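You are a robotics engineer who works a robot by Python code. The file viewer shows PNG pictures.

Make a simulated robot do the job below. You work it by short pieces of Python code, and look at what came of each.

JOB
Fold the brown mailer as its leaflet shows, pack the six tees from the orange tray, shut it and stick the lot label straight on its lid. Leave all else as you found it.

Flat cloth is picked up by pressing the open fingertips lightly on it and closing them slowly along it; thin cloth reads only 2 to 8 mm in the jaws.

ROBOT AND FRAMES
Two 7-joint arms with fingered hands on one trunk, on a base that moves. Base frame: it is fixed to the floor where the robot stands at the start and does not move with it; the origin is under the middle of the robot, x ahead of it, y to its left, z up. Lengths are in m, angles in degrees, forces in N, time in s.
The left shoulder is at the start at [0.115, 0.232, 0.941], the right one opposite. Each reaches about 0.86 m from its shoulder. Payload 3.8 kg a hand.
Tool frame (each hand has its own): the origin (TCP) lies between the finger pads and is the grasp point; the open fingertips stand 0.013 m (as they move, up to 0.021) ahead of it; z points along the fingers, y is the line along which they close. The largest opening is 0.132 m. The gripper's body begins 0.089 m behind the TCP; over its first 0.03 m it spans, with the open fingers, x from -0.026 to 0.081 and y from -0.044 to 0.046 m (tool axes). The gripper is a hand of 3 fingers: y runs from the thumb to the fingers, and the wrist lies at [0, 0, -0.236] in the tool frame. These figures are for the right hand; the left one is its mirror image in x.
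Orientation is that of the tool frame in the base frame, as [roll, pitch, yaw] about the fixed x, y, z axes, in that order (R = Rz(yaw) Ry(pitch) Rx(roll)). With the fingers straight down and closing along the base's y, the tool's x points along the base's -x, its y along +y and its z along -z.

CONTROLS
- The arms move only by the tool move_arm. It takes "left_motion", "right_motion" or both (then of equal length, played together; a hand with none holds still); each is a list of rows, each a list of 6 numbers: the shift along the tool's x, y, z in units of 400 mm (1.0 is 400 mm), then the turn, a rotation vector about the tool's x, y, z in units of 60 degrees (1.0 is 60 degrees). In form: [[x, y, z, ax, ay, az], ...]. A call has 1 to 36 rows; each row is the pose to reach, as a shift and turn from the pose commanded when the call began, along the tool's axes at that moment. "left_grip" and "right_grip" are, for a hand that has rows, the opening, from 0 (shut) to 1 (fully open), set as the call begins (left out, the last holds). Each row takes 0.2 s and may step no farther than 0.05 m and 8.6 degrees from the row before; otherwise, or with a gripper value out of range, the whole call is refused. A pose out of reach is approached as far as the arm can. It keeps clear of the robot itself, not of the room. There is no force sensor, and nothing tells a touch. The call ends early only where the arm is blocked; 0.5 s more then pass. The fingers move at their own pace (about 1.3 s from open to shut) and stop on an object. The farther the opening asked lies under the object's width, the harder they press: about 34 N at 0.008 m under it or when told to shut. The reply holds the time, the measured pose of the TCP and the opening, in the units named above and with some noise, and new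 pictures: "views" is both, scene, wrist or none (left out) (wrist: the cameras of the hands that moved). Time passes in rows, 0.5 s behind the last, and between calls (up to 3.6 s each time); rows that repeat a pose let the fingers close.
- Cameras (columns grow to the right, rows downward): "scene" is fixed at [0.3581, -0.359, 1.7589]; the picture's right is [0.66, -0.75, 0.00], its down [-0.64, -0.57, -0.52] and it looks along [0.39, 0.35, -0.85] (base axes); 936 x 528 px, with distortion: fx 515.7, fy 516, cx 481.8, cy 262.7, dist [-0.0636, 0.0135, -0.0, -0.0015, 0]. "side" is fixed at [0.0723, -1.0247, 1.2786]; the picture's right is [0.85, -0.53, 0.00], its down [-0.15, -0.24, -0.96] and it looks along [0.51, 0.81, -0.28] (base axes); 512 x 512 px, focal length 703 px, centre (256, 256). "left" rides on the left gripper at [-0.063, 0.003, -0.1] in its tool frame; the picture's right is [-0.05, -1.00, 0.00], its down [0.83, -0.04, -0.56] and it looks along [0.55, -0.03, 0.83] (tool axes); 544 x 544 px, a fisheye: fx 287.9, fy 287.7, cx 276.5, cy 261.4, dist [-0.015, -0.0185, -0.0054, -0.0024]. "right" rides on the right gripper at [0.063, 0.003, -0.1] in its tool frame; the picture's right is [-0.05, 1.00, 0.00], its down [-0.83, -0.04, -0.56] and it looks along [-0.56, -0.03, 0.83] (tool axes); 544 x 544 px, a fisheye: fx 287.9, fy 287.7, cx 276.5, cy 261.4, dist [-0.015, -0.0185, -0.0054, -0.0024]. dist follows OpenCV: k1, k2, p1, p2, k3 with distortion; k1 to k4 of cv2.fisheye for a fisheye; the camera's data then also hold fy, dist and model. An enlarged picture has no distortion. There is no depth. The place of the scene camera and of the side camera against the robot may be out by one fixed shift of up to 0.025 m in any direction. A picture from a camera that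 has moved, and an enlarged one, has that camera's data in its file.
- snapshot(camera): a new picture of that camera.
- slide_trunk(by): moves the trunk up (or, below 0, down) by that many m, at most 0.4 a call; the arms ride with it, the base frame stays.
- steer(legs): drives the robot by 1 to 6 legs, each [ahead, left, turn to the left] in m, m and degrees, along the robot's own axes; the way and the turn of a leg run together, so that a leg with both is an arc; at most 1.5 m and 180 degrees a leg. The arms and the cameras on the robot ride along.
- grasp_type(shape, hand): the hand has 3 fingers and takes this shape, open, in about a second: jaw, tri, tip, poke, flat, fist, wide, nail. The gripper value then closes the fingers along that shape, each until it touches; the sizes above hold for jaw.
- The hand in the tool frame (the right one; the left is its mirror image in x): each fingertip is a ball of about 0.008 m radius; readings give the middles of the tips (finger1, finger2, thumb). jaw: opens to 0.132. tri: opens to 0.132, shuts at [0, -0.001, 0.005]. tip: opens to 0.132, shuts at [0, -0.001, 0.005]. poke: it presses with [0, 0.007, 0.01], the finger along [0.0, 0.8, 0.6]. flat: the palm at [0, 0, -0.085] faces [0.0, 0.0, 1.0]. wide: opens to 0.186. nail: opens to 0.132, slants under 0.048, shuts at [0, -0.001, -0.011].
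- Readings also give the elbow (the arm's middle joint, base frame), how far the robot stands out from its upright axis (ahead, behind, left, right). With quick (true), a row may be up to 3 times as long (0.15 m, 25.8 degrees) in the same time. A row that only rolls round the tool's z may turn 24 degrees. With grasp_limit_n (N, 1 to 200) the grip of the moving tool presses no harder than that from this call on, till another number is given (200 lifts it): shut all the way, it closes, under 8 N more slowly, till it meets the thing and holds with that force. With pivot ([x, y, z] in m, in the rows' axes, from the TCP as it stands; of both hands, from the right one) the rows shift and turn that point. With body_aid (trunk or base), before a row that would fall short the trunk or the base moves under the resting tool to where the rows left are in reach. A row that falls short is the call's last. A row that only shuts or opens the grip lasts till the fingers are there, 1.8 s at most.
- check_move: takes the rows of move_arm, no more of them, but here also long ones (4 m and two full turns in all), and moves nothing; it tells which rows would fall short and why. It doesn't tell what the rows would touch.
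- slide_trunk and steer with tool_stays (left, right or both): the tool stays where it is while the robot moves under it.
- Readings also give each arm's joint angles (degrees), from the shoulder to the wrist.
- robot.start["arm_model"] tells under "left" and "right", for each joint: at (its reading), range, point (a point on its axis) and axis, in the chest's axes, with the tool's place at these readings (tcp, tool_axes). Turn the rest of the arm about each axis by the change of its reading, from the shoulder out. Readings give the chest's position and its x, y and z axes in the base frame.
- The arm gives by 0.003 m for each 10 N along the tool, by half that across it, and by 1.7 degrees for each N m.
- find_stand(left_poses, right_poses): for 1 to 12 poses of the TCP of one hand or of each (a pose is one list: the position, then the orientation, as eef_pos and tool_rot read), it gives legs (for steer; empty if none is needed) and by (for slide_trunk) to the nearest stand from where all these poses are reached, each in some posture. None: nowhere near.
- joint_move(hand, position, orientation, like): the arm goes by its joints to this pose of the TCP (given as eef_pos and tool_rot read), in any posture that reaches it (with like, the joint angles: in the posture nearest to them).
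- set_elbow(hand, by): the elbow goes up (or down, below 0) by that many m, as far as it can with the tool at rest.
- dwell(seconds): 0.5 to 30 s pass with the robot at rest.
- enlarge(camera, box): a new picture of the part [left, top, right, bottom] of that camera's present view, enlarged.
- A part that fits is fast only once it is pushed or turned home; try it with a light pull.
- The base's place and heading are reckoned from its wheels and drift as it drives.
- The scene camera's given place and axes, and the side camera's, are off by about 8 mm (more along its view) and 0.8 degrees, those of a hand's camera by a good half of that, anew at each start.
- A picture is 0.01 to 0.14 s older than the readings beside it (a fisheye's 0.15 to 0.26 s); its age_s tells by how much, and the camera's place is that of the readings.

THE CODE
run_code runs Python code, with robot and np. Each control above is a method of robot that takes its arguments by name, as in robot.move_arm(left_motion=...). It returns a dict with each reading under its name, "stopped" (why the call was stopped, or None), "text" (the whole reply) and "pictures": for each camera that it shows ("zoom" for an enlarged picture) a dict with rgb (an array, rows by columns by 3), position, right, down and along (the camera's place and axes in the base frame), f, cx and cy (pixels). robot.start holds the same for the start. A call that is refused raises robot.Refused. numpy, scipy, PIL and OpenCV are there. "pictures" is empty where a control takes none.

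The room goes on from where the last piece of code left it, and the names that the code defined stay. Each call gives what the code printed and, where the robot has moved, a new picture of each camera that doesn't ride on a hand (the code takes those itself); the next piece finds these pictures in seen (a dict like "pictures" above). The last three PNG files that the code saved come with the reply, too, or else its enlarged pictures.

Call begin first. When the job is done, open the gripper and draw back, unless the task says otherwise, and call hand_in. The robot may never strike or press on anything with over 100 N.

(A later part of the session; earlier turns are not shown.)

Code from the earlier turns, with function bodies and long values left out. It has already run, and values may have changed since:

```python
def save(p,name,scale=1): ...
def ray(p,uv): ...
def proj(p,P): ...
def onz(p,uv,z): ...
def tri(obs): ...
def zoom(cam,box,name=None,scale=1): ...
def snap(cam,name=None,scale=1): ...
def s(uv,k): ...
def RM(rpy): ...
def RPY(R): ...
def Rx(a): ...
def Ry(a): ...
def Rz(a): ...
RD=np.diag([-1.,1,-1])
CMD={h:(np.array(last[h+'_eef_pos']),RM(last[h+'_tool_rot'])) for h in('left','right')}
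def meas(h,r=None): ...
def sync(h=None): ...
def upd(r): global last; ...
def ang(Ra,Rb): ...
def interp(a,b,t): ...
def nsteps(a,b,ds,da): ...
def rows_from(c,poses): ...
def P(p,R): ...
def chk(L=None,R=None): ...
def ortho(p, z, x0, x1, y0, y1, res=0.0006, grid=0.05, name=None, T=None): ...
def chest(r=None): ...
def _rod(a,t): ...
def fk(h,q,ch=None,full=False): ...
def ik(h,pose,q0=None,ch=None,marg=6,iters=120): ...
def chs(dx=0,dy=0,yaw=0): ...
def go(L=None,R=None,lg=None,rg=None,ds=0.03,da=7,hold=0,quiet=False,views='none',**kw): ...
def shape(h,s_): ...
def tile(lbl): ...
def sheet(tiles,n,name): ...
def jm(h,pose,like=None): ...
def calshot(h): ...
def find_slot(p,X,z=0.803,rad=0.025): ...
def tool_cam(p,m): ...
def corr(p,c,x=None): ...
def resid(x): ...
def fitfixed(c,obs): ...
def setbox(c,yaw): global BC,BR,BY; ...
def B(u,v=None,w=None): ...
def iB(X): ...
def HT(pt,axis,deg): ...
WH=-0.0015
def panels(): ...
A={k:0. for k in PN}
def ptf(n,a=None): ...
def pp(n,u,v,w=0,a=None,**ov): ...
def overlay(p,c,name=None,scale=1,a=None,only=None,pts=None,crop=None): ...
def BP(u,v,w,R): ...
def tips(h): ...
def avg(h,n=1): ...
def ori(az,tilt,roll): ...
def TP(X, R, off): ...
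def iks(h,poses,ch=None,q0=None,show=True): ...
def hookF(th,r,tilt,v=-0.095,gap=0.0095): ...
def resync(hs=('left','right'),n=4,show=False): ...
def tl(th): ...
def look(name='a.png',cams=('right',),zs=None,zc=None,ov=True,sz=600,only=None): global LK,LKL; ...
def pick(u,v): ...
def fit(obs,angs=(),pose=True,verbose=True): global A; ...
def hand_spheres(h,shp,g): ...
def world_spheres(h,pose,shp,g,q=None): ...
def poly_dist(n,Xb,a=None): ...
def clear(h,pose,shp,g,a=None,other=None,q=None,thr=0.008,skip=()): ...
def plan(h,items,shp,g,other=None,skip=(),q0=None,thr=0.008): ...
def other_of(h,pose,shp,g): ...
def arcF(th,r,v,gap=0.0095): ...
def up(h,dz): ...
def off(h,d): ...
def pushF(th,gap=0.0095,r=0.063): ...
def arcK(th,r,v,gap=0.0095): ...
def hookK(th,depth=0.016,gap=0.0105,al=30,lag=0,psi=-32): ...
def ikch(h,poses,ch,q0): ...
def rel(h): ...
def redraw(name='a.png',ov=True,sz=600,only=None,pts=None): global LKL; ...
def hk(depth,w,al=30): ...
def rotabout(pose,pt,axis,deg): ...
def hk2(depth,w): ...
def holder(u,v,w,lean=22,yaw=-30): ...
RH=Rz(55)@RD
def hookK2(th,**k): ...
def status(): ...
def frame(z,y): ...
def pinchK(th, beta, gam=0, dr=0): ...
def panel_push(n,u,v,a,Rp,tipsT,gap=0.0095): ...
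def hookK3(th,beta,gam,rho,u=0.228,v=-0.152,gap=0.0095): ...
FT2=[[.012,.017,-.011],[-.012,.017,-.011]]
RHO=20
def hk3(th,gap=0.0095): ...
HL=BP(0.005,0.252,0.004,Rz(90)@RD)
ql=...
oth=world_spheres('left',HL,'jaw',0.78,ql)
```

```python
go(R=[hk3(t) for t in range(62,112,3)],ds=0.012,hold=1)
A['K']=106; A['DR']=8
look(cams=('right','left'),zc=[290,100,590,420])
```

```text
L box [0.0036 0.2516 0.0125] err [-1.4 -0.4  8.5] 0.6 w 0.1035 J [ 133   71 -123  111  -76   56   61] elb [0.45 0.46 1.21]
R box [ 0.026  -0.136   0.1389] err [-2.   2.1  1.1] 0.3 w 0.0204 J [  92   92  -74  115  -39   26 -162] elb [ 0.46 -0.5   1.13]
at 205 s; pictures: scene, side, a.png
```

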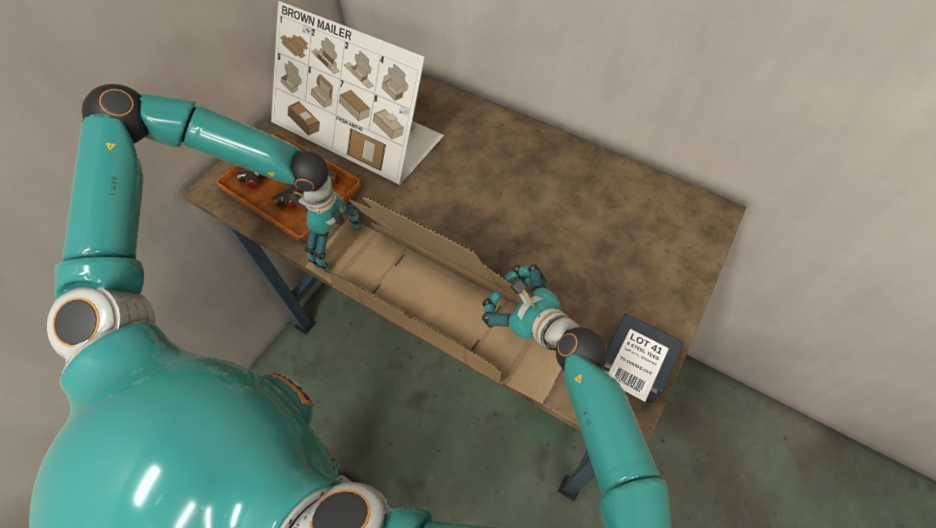

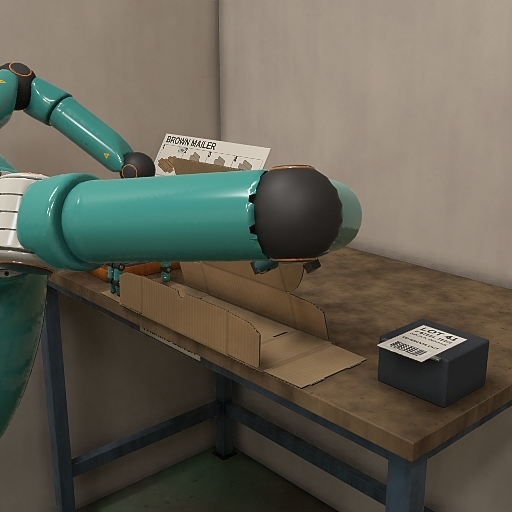

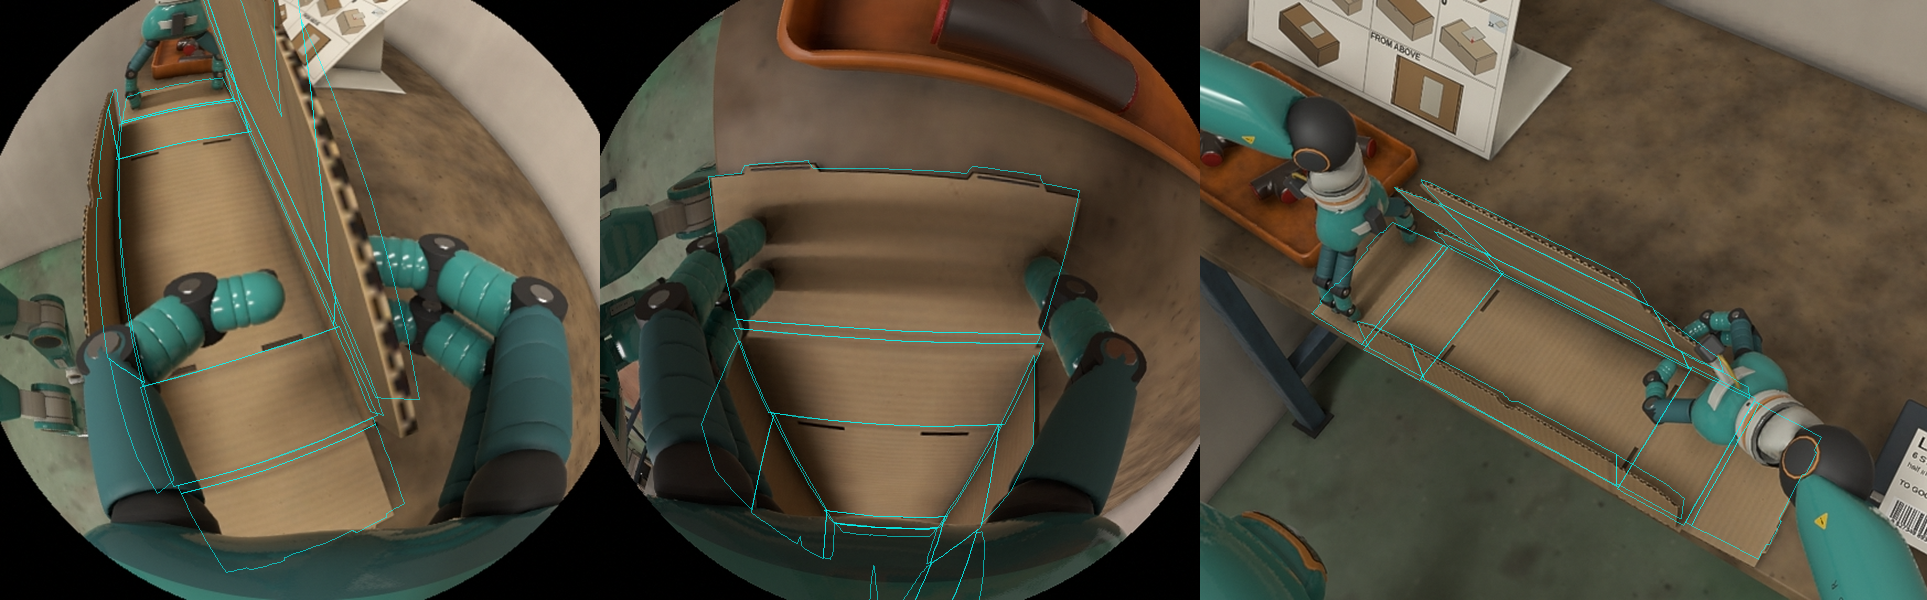

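```python
setbox(BC+BR@np.array([-0.002,0,0]),10.6)
go(R=[hk3(t) for t in range(112,138,3)],ds=0.012,hold=8)
A['K']=132
look('b.png',cams=('right','left'),zc=[290,100,590,420])
go(R=[hk3(t) for t in range(133,82,-4)],ds=0.014,hold=3)
A['K']=90; A['DR']=1
look(cams=('right','left'),zc=[290,100,590,420])
```

```text
L box [0.0038 0.2515 0.0126] err [-1.5 -0.6  8.6] 0.5 w 0.1035 J [ 133   71 -124  112  -76   56   61] elb [0.45 0.46 1.21]
R box [-0.0303 -0.1385  0.0982] err [-2.   1.3 -1.7] 0.4 w 0.02 J [  73  100  -67  135 -133    7  -92] elb [ 0.41 -0.52  1.13]
L box [0.0038 0.2514 0.0127] err [-1.5 -0.7  8.7] 0.5 w 0.1034 J [ 132   71 -122  111  -77   57   61] elb [0.45 0.46 1.21]
R box [ 0.0917 -0.1355  0.1493] err [-1.   0.7 -0.1] 0.3 w 0.0203 J [  67   66  -29   89  -55   57 -138] elb [ 0.5  -0.45  1.  ]
at 213 s; pictures: scene, side, b.png, a.png
```

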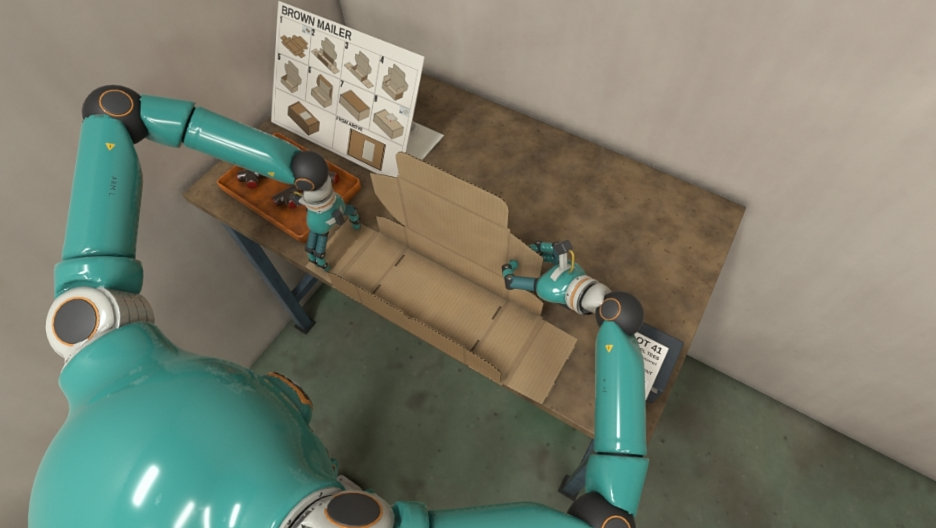

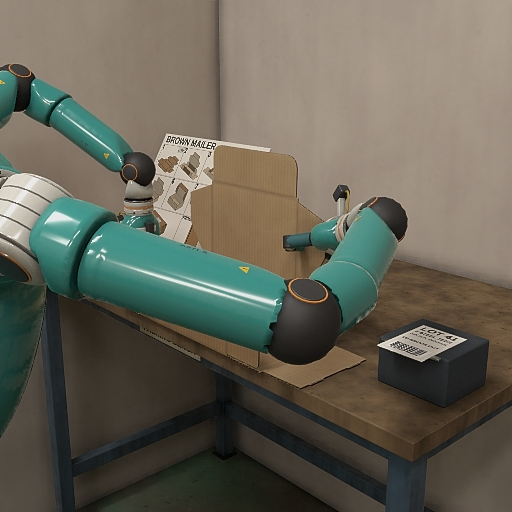

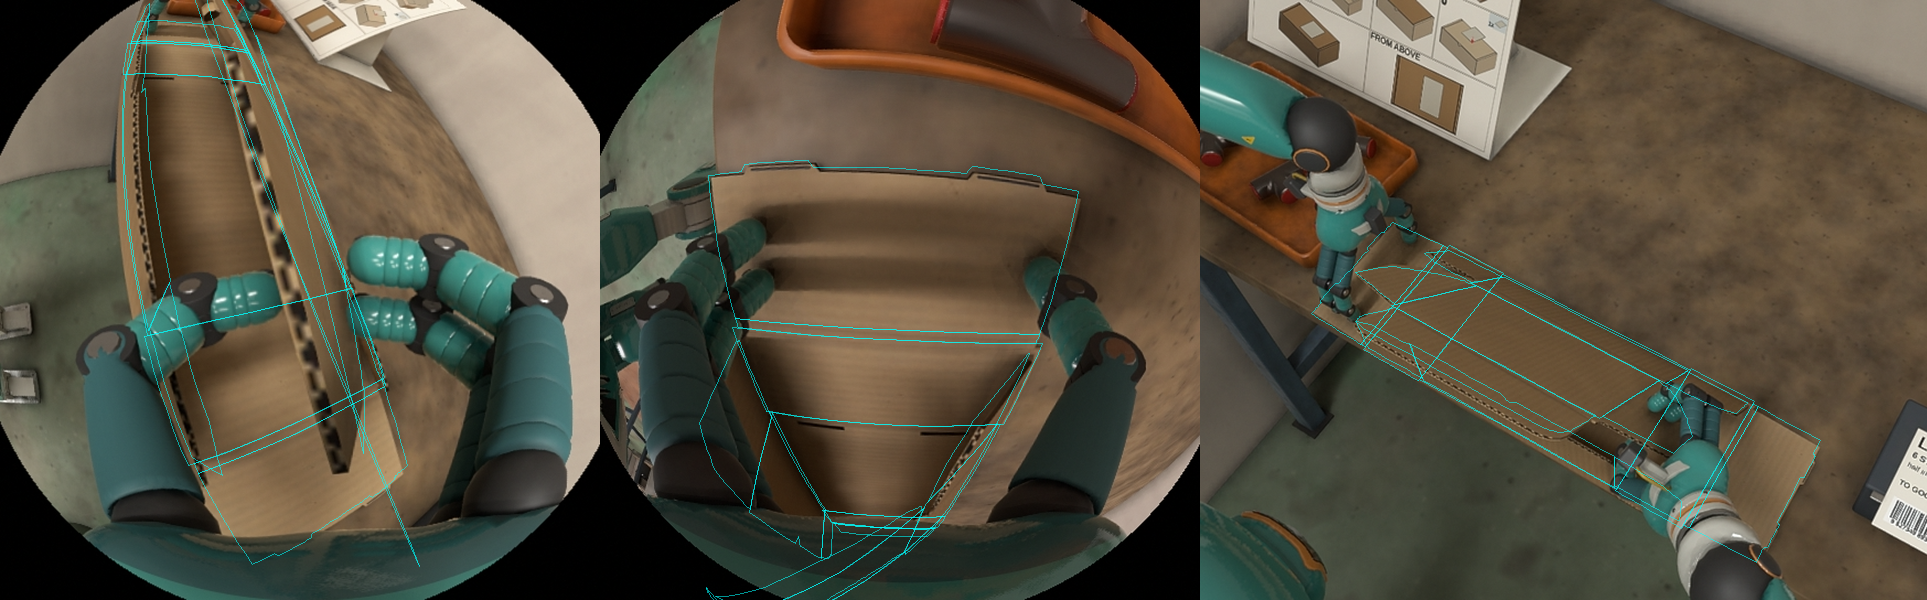

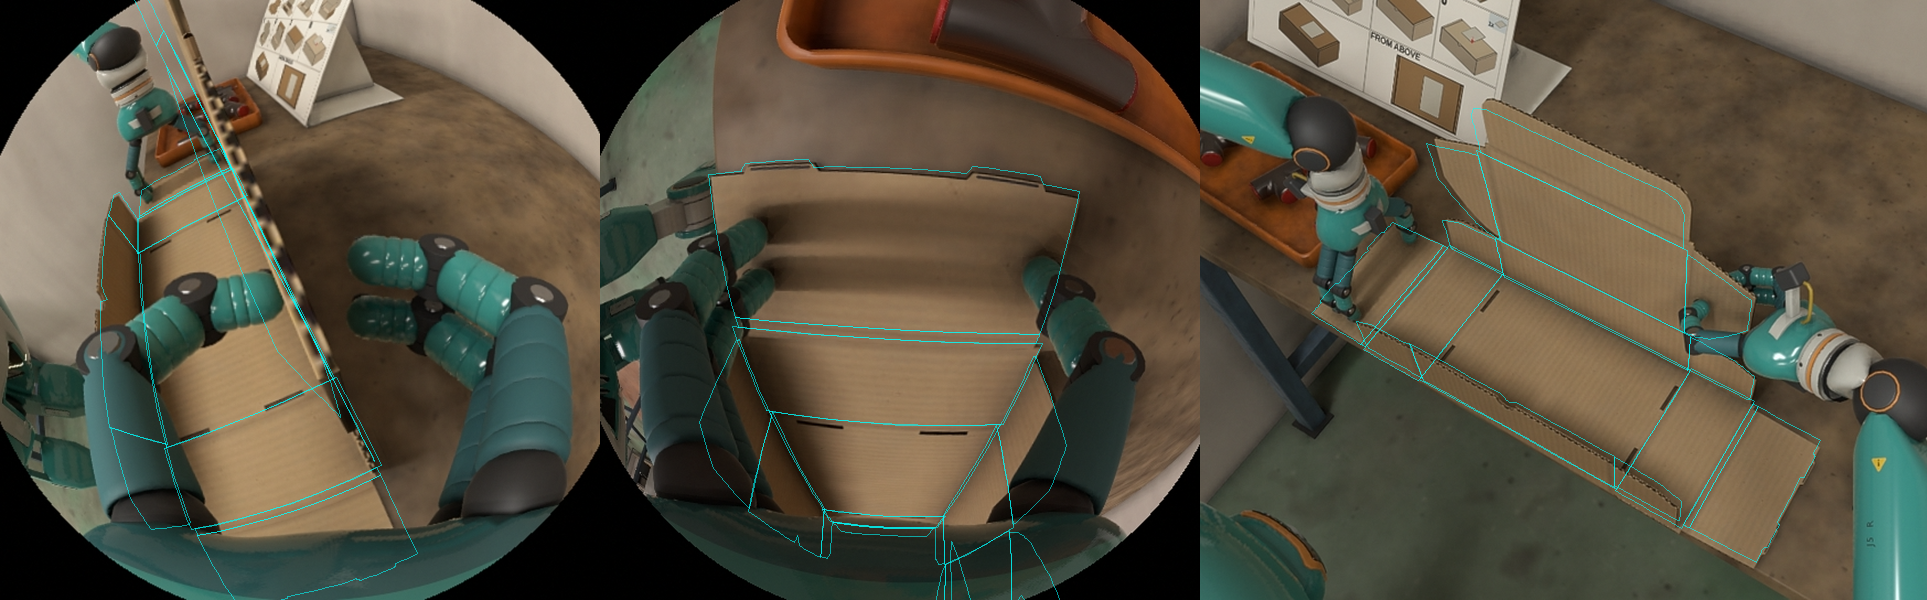

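```python
def back(h,d): return P(CMD[h][0]-d*CMD[h][1][:,2],CMD[h][1])
go(R=hk3(90,0.016),ds=0.01,quiet=True)
go(R=back('right',0.08),ds=0.02,quiet=True)
look('b.png',cams=('right','left'),zc=[290,100,590,420])
upd(robot.dwell(seconds=20))
look(cams=('right','left'),zc=[290,100,590,420])
```

```text
at 236 s; pictures: scene, side, b.png, a.png
```

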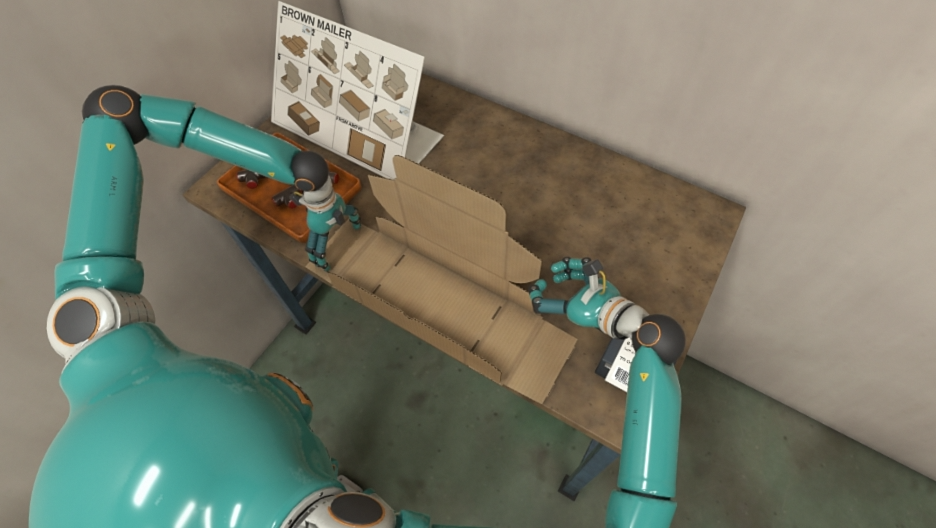

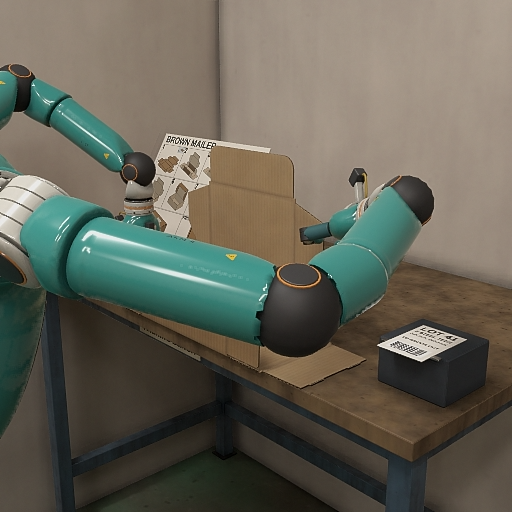

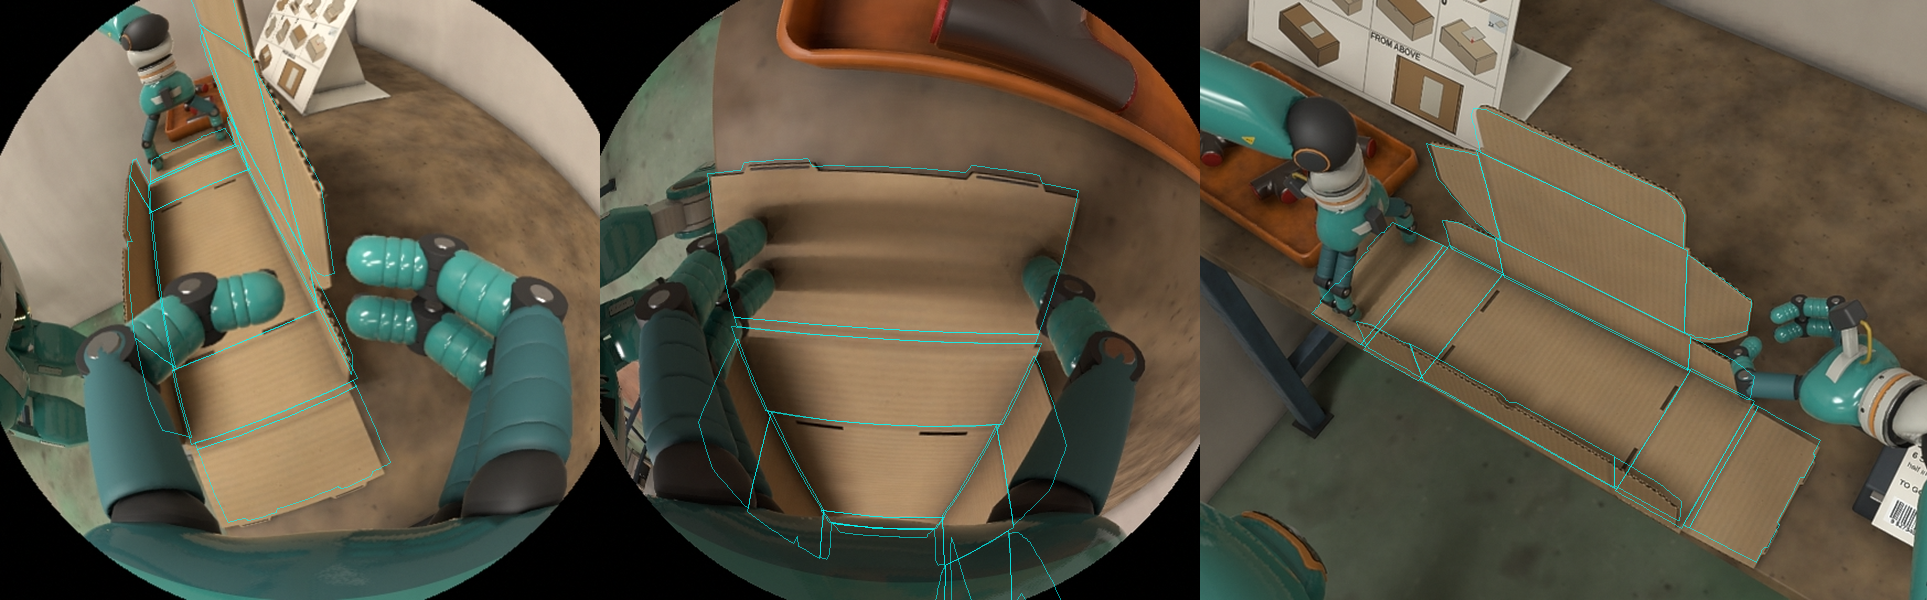

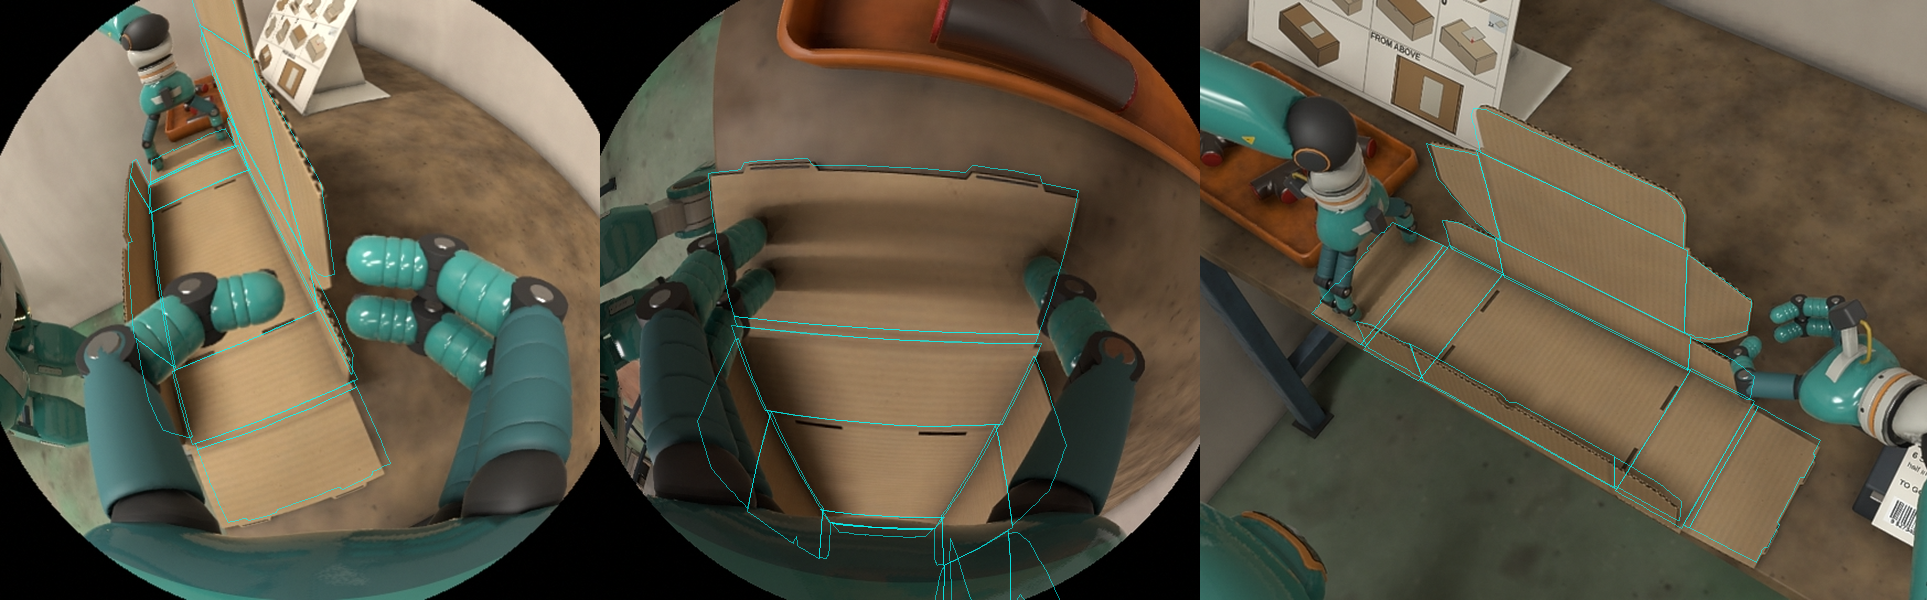

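```python
fit([(pick(1668,399),'base',.0435,-.1217),(pick(1489,300),'base',.0435,.1217),(pick(1816,444),'IR',.076,-.289),(pick(1754,567),'IR',-.076,-.289),(pick(1313,313),'IL',-.076,.289),(pick(1688,249),'lid',.32,-.117),(pick(1480,151),'lid',.32,.117),(pick(1560,433),'F',(-.16,-.1,-.0015),(-.16,.1,-.0015)),(pick(1687,339),'lid',.162,-.117)],angs=['K','F'])
def contact(h,n,u,v,ov,Rb,shp,g,gap=0.0,side=-1,ref=(0,0,0.002)):
    """hand with box-frame orientation Rb, tool point ref over (u,v) of panel n, slid along the normal to touch (side -1: outer face)"""
    a=dict(A,**ov); T=ptf(n,a); S,N=hand_spheres(h,shp,g)
    X0=(T@np.array([u,v,WH,1]))[:3]-Rb@np.array(ref); nrm=side*T[:3,2]
    Sb=S[:,:3]@Rb.T; m=np.linalg.norm(S[:,:3],axis=1)<0.14; Sb=Sb[m]; rr=S[m,3]
    d=0.09
    for _ in range(30):
        dist=(poly_dist(n,Sb+X0+nrm*d,a)-rr).min()
        if dist<0.0003 or d<-0.02: break
        d-=dist
    return BP(*(X0+nrm*(d+gap)),Rb)
def dirv(az,tilt): a,t=np.radians([az,tilt]); return np.array([np.cos(a)*np.cos(t),np.sin(a)*np.cos(t),-np.sin(t)])
def earR(which,phi,gap=0,ys=1,tilt=38):
    sg=-1 if which=='F' else 1
    az=90+sg*np.interp(phi,[0,60,130],[12,5,-5])
    return contact('right','e'+which+'R',sg*0.121,-0.178,{'e'+which+'R':phi},frame(dirv(az,tilt),[0,0,ys]),'jaw',0,gap)
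oth=other_of('left',CMD['left'],'jaw',0.78)
for ys in (1,-1):
  for wch in 'FK':
    print(ys,wch)
    plan('right',[(earR(wch,t,ys=ys),{'e'+wch+'R':t}) for t in (0,30,60,95,132)],'jaw',0,thr=0.012)
```

```text
box [0.665  0.0296 0.8035] yaw 9.9 {'K': np.float64(89.2), 'F': np.float64(91.3)} res [-0.8  1.8 -0.2 -1.1 -3.1 -2.5  0.6 -0.7  1.2 -0.1 -0.8 -2.3  0.2  1.1  0.   0.   2.9  4.4]
1 F
{'eFR': 0} [ 131   94 -146  122 -163  -28 -136] FAIL e0.018 a7 m0 ['eFR/f-2 -0']
{'eFR': 30} [ 132   87 -146  113 -163  -36 -133] FAIL e0.017 a6 m0 ['eFR/f-2 -0']
{'eFR': 60} [ 133   80 -146  107 -163  -40 -130] FAIL e0.011 a4 m0 ['eFR/f-2 -0']
{'eFR': 95} [ 134   72 -146  103 -163  -43 -128] FAIL e0.003 a1 m0 ['eFR/f+2 -0']
{'eFR': 132} [ 134   66 -145  101 -163  -44 -128]  m0 ['eFR/f+2 0']
1 K
{'eKR': 0} [ 116   48 -139   42 -162  -84 -124]  m0 ['eKR/f+2 -0']
{'eKR': 30} [ 122   56 -142   61 -163  -73 -126]  m0 ['eKR/f+2 0']
{'eKR': 60} [ 128   62 -144   77 -163  -62 -126]  m0 ['eKR/f+2 0']
{'eKR': 95} [ 131   66 -142   90 -163  -49 -124]  m0 ['eKR/f-2 -0']
{'eKR': 132} [ 132   65 -141   97 -159  -39 -123]  m4 ['eKR/f-2 -0']
-1 F
{'eFR': 0} [ 71 102 -71 124 -31  33 -86]  m18 ['eFR/f+tip 0']
{'eFR': 30} [ 64  95 -58 115 -37  42 -81]  m27 ['eFR/f+tip -0']
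{'eFR': 60} [ 65  87 -53 108 -44  49 -76]  m34 ['eFR/f+tip -0']
{'eFR': 95} [ 69  79 -53 104 -49  54 -73]  m38 ['eFR/f-tip -0']
{'eFR': 132} [ 73  74 -55 103 -51  57 -72]  m39 ['eFR/f-tip 0']
-1 K
{'eKR': 0} [  95   55  -77   45  -34   86 -103]  m27 ['eKR/f-tip -0']
{'eKR': 30} [ 87  64 -67  64 -39  78 -94]  m35 ['eKR/f-tip -0']
{'eKR': 60} [ 81  70 -62  79 -42  69 -86]  m44 ['eKR/f-tip -0']
{'eKR': 95} [ 77  72 -59  91 -47  59 -76]  m52 ['eKR/f+tip -0']
{'eKR': 132} [ 77  71 -58  96 -52  51 -66]  m46 ['eKR/f+tip -0', 'DR/cam 12']
at 236 s; pictures: none, as the robot has not moved
```

```python
setbox([0.666,0.030,0.8035],10.2); A.update(K=90,F=91,lid=0.5,DR=1)
shape('right','jaw')
st=earR('F',0,0.02,ys=-1)
go(R=[off('right',[0,-0.02,0.02]),P(st[0]+[0,0,0.11],st[1])],rg=0,quiet=True)
go(R=st,ds=0.02)
go(R=[earR('F',t,ys=-1) for t in list(range(0,133,6))+[133]],ds=0.012,hold=6)
A['eFR']=130
look('b.png',cams=('right','left'),zc=[420,250,600,420])
go(R=[earR('F',t,ys=-1) for t in range(125,80,-10)]+[earR('F',85,0.025,ys=-1)],ds=0.015,hold=2)
A['eFR']=90
look(cams=('right','left'),zc=[420,250,600,420])
```

```text
right jaw 0.1299 [[0.0115, 0.0706, 0.0059], [-0.0124, 0.0702, 0.006], [0.0007, -0.0728, 0.0051]]
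L box [0.0057 0.2523 0.0118] err [ 0.5 -0.3  7.8] 0.2 w 0.1025 J [ 132   71 -122  112  -77   57   62] elb [0.45 0.46 1.21]
R box [-0.125  -0.1791  0.0406] err [-3.   0.4  0.2] 0.4 w 0.0001 J [ 31 100 -29 126 -39  35 -79] elb [ 0.37 -0.54  1.11]
L box [0.0038 0.2517 0.0129] err [-1.3 -0.9  8.9] 0.2 w 0.1015 J [ 131   71 -122  111  -77   56   62] elb [0.45 0.46 1.21]
R box [-0.0315 -0.1032  0.039 ] err [-1.8 -0.2  0.2] 0.2 w 0.0001 J [ 65  69 -45 102 -58  62 -68] elb [ 0.49 -0.46  1.01]
L box [0.0043 0.2517 0.013 ] err [-0.8 -0.9  9. ] 0.3 w 0.1013 J [ 131   71 -122  111  -78   56   62] elb [0.45 0.46 1.21]
R box [-0.0333 -0.166   0.0388] err [-2.7  0.7 -0.1] 0.1 w 0.0001 J [ 57  77 -39 102 -52  60 -73] elb [ 0.45 -0.5   1.03]
at 251 s; pictures: scene, side, b.png, a.png
```

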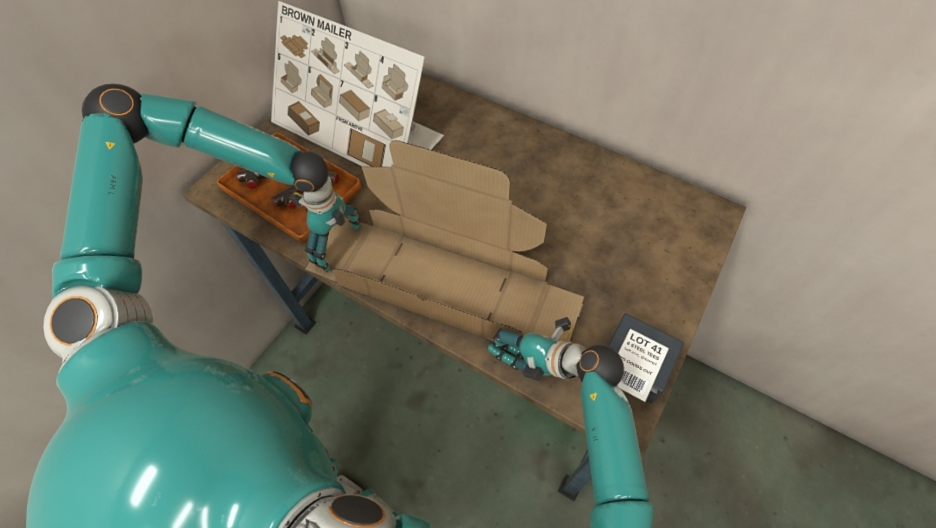

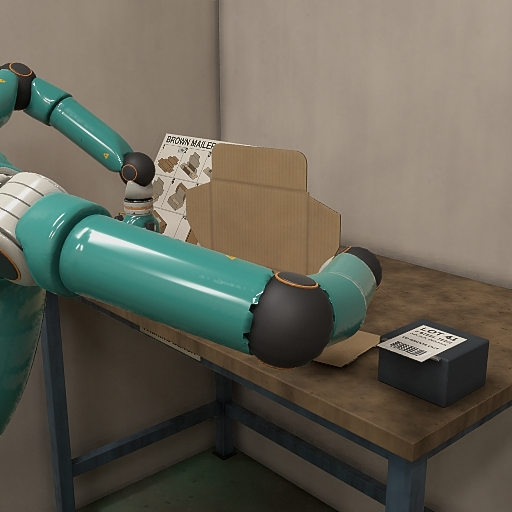

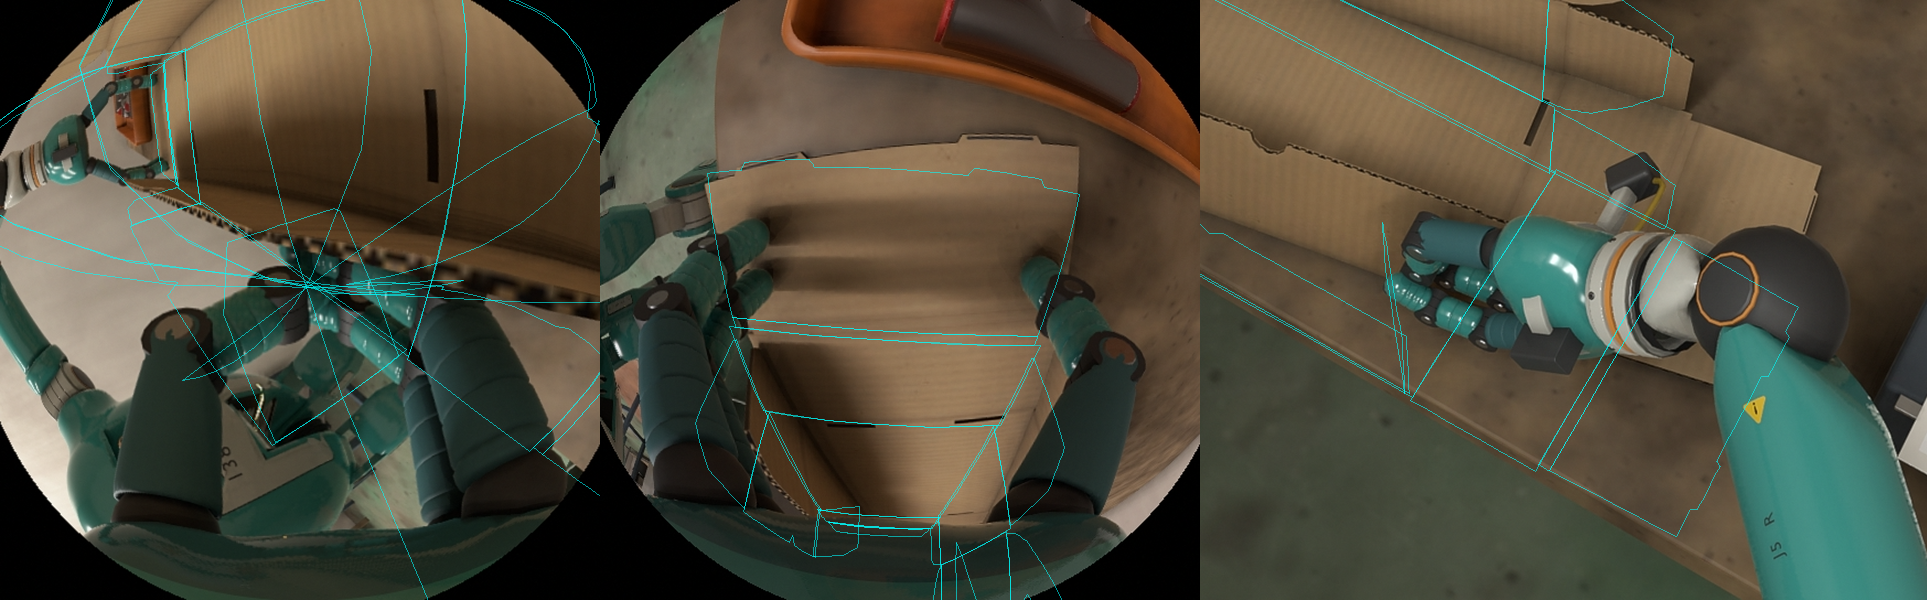

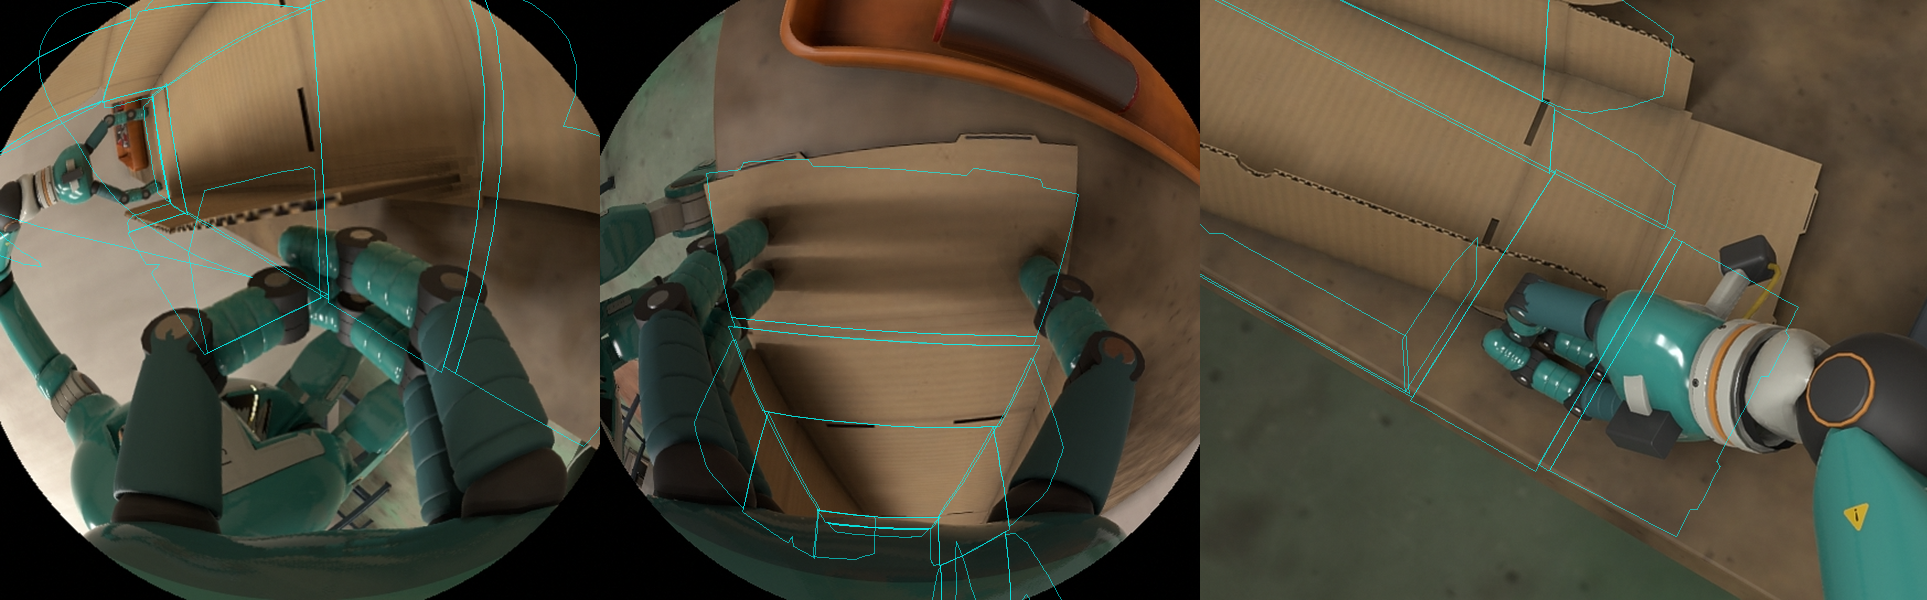

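```python
A['eFR']=2
go(R=[off('right',[-0.02,-0.03,0.0]),off('right',[-0.03,-0.06,0.10])],L=[up('left',0.03),up('left',0.11)],quiet=True)
resync(n=1)
look(cams=('left',),zs=[90,130,410,420],zc=[290,100,590,420],ov=False)
```

```text
resync left [0.3 3.7 0.1] 0.14
resync right [-2.2 -0.6 -0.9] 0.37
at 254 s; pictures: scene, side, a.png
```

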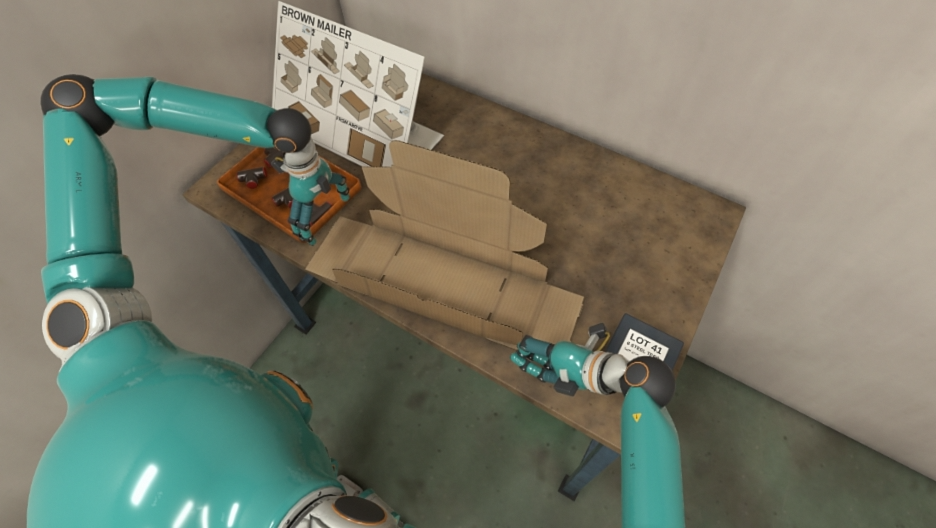

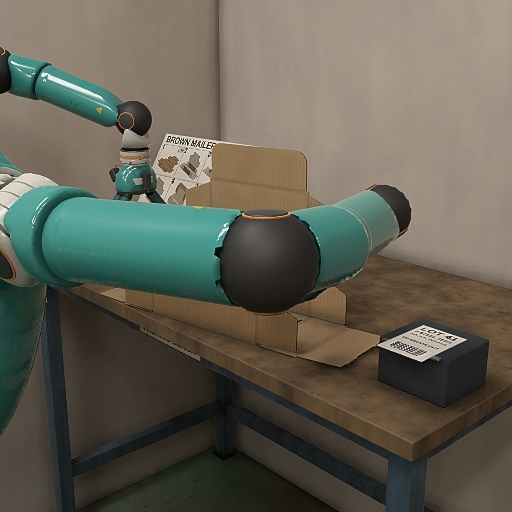

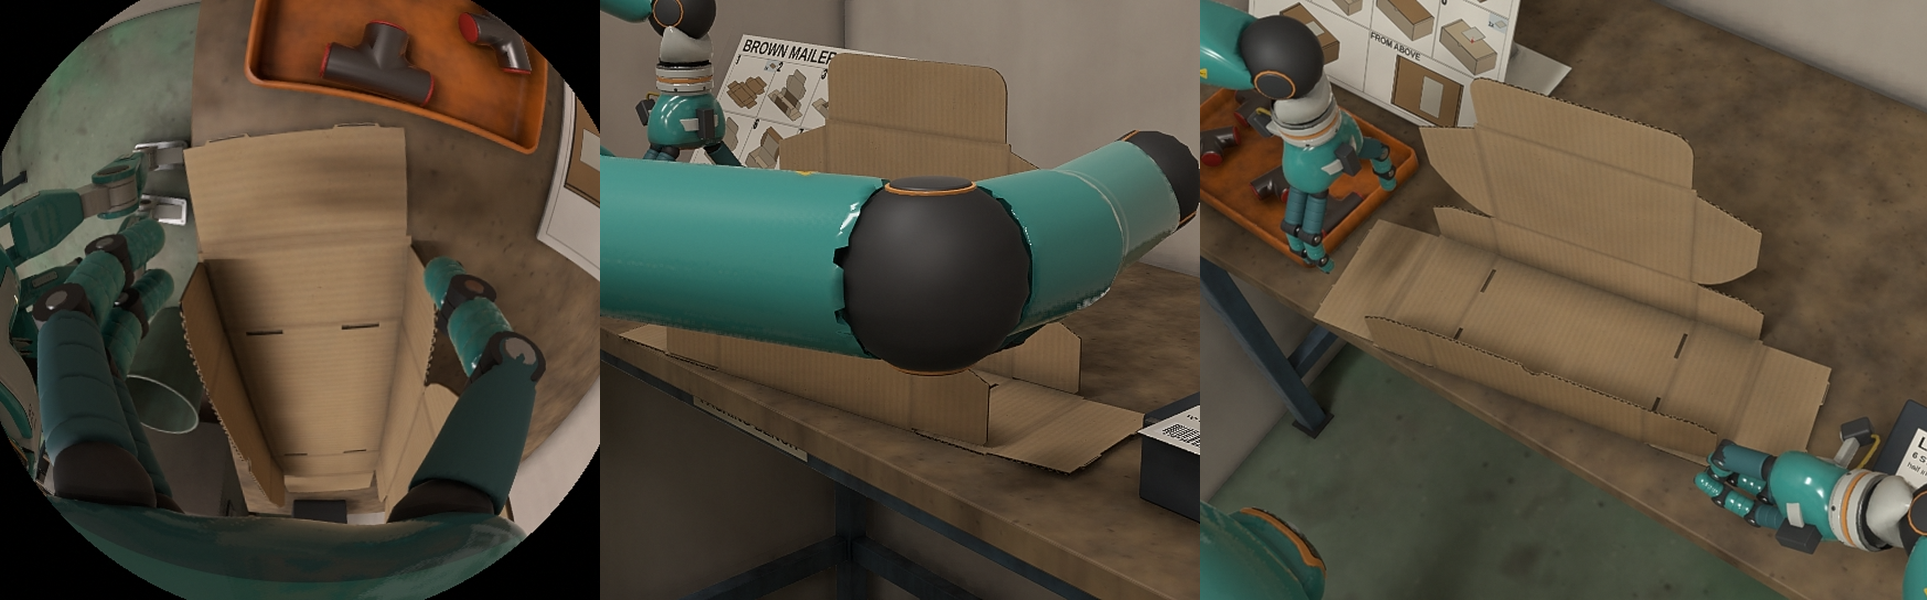

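```python
fit([(pick(1680,346),'base',.0435,-.1217),(pick(1488,281),'base',.0435,.1217),(pick(1831,368),'IR',.076,-.289),(pick(1314,317),'IL',-.076,.289),(pick(1379,220),'IL',.076,.289),(pick(1070,472),'IR',-.076,-.289),(pick(360,326),'base',.0435,.1217),(pick(265,331),'base',-.0435,.1217),(pick(1530,374),'F',-.15,0),(pick(989,384),'eFR',-.142,-.202,-.0015),(pick(1696,190),'lid',.32,-.117)],angs=['F','eFR','K'])
def slide_box(c,yaw,v=0.04,h='left'):
    Rr=Rz(90)@RD
    uw=pp('F',-0.081-0.052,v,WH)[0]
    go(**{h[0].upper():BP(uw,v,0.13,Rr),h[0]+'g':0.3},quiet=True,ds=0.04,da=8)
    go(**{h[0].upper():BP(uw,v,0.056,Rr)},ds=0.02,quiet=True)
    go(**{h[0]+'g':0},hold=5,grasp_limit_n=15,quiet=True)
    rl=rel(h); setbox([c[0],c[1],BC[2]],yaw)
    go(**{h[0].upper():BP(*rl[0],rl[1])},ds=0.008,da=2,hold=2)
    go(**{h[0]+'g':0.3},hold=2,grasp_limit_n=200,quiet=True)
    go(**{h[0].upper():up(h,0.075)},quiet=True)
go(R=off('right',[-0.03,-0.03,0.03]),quiet=True)
slide_box([0.672,0.025],9.5)
look(cams=('left',),zs=[90,130,410,420],zc=[290,100,590,420])
```

```text
box [0.7064 0.0494 0.8035] yaw 19.7 {'F': np.float64(88.1), 'eFR': np.float64(10.2), 'K': np.float64(89.7)} res [-0.8  1.4 -0.1  0.9  0.5 -0.   1.3 -0.5  1.6  1.4  0.5 -3.9 -0.9  1.1  0.7 -0.7 -1.8 -0.8  0.1  0.2 -1.1 -0.5]
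L box [-0.084   0.0375  0.0566] err [-1.3 -2.5  0.6] 0.1 w 0.0014 J [ 139   40 -111  112  -70   57   92] elb [0.52 0.3  1.25]
R box [-0.0896 -0.2549  0.1666] err [-0.1  1.7 -1.4] 0.0 w 0.0001 J [ 45 104 -25 104 -26  70 -86] elb [ 0.38 -0.54  1.15]
at 265 s; pictures: scene, side, a.png
```

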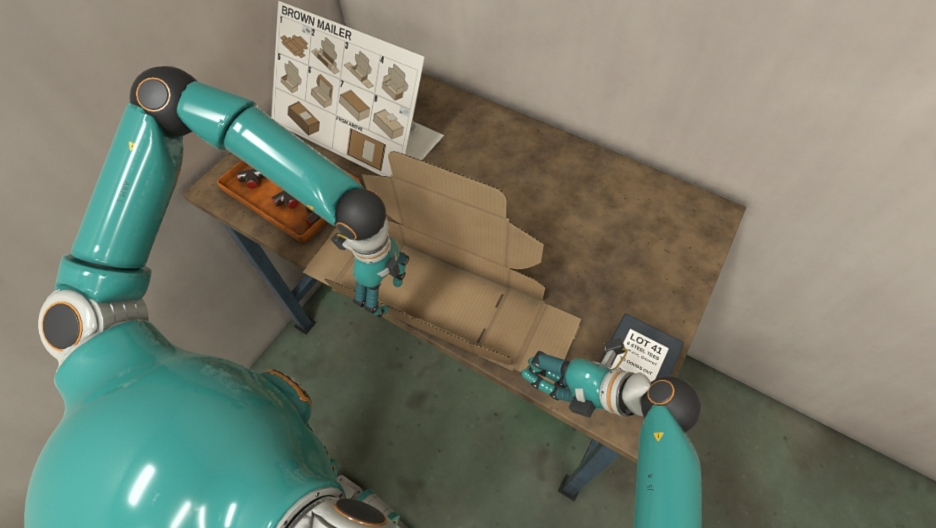

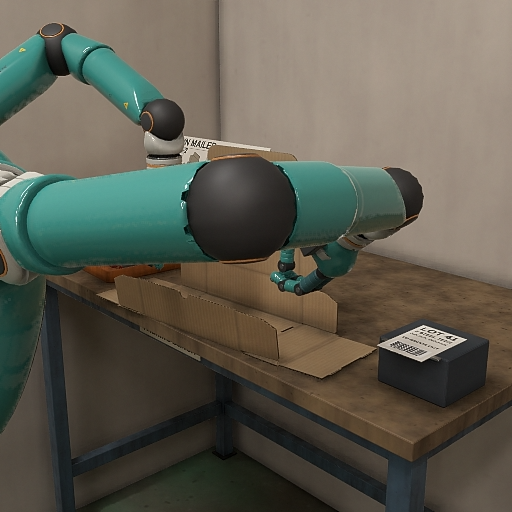

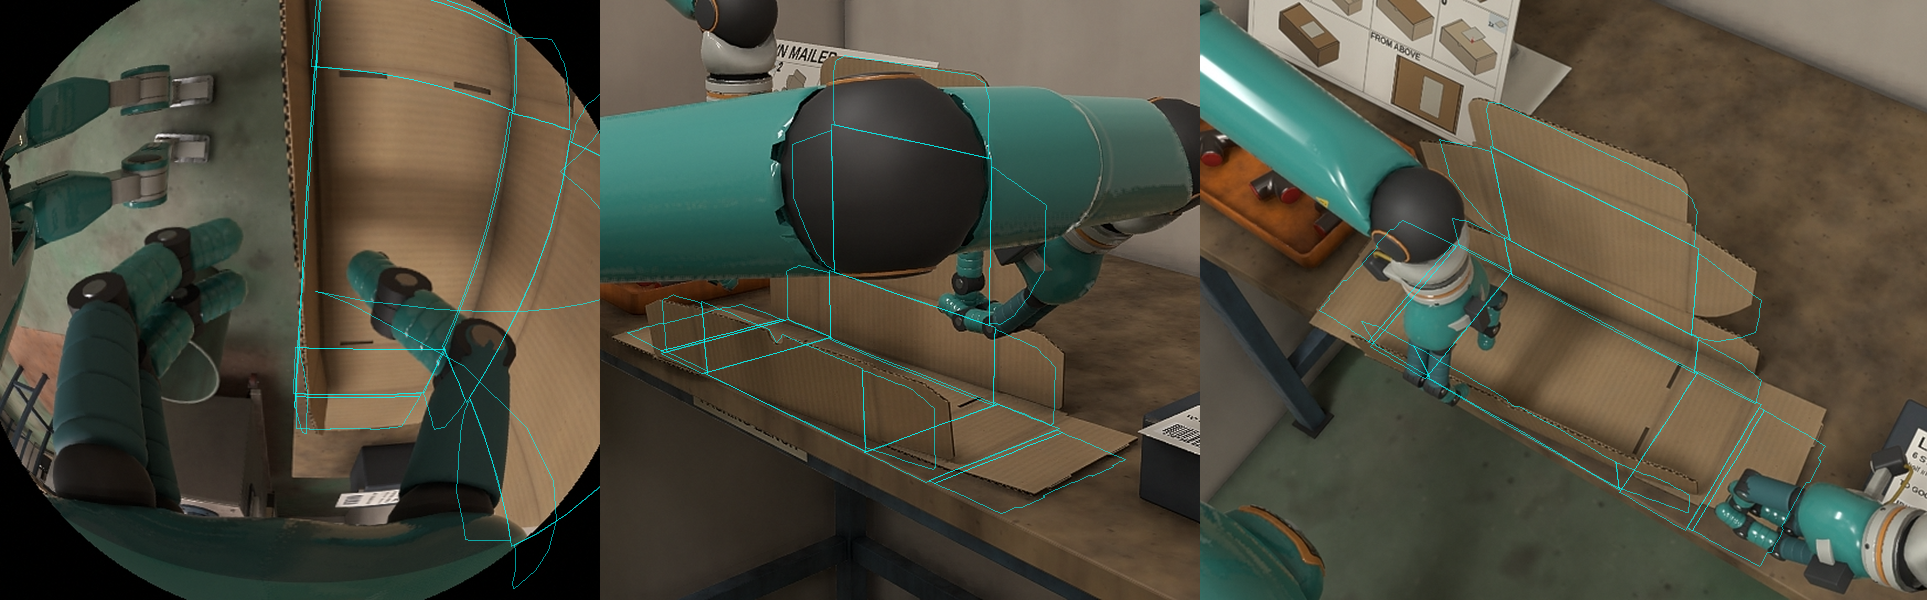

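```python
fit([(pick(1673,374),'base',.0435,-.1217),(pick(1642,441),'base',-.0435,-.1217),(pick(1827,409),'IR',.076,-.289),(pick(1309,321),'IL',-.076,.289),(pick(1032,492),'IR',-.076,-.289),(pick(472,88),'base',.0435,.1217),(pick(363,75),'base',-.0435,.1217),(pick(287,120),'F',(-.16,-.1,-.0015),(-.16,.1,-.0015)),(pick(840,356),'F',(-.16,-.1,-.0015),(-.16,.1,-.0015)),(pick(949,398),'eFR',-.142,-.202,-.0015),(pick(1694,224),'lid',.32,-.117)],angs=['F','eFR','K'])
redraw()
```

```text
box [0.68   0.0361 0.8035] yaw 15.4 {'F': np.float64(79.8), 'eFR': np.float64(11.1), 'K': np.float64(89.6)} res [-1.5 -0.9  1.2  1.1  1.4 -0.5  0.6 -1.3 -1.1 -4.1 -1.6 -0.1 -1.3  1.  -0.3  0.  -0.2  0.  -1.2 -1.3  0.8  0.5]
at 265 s; pictures: a.png
```

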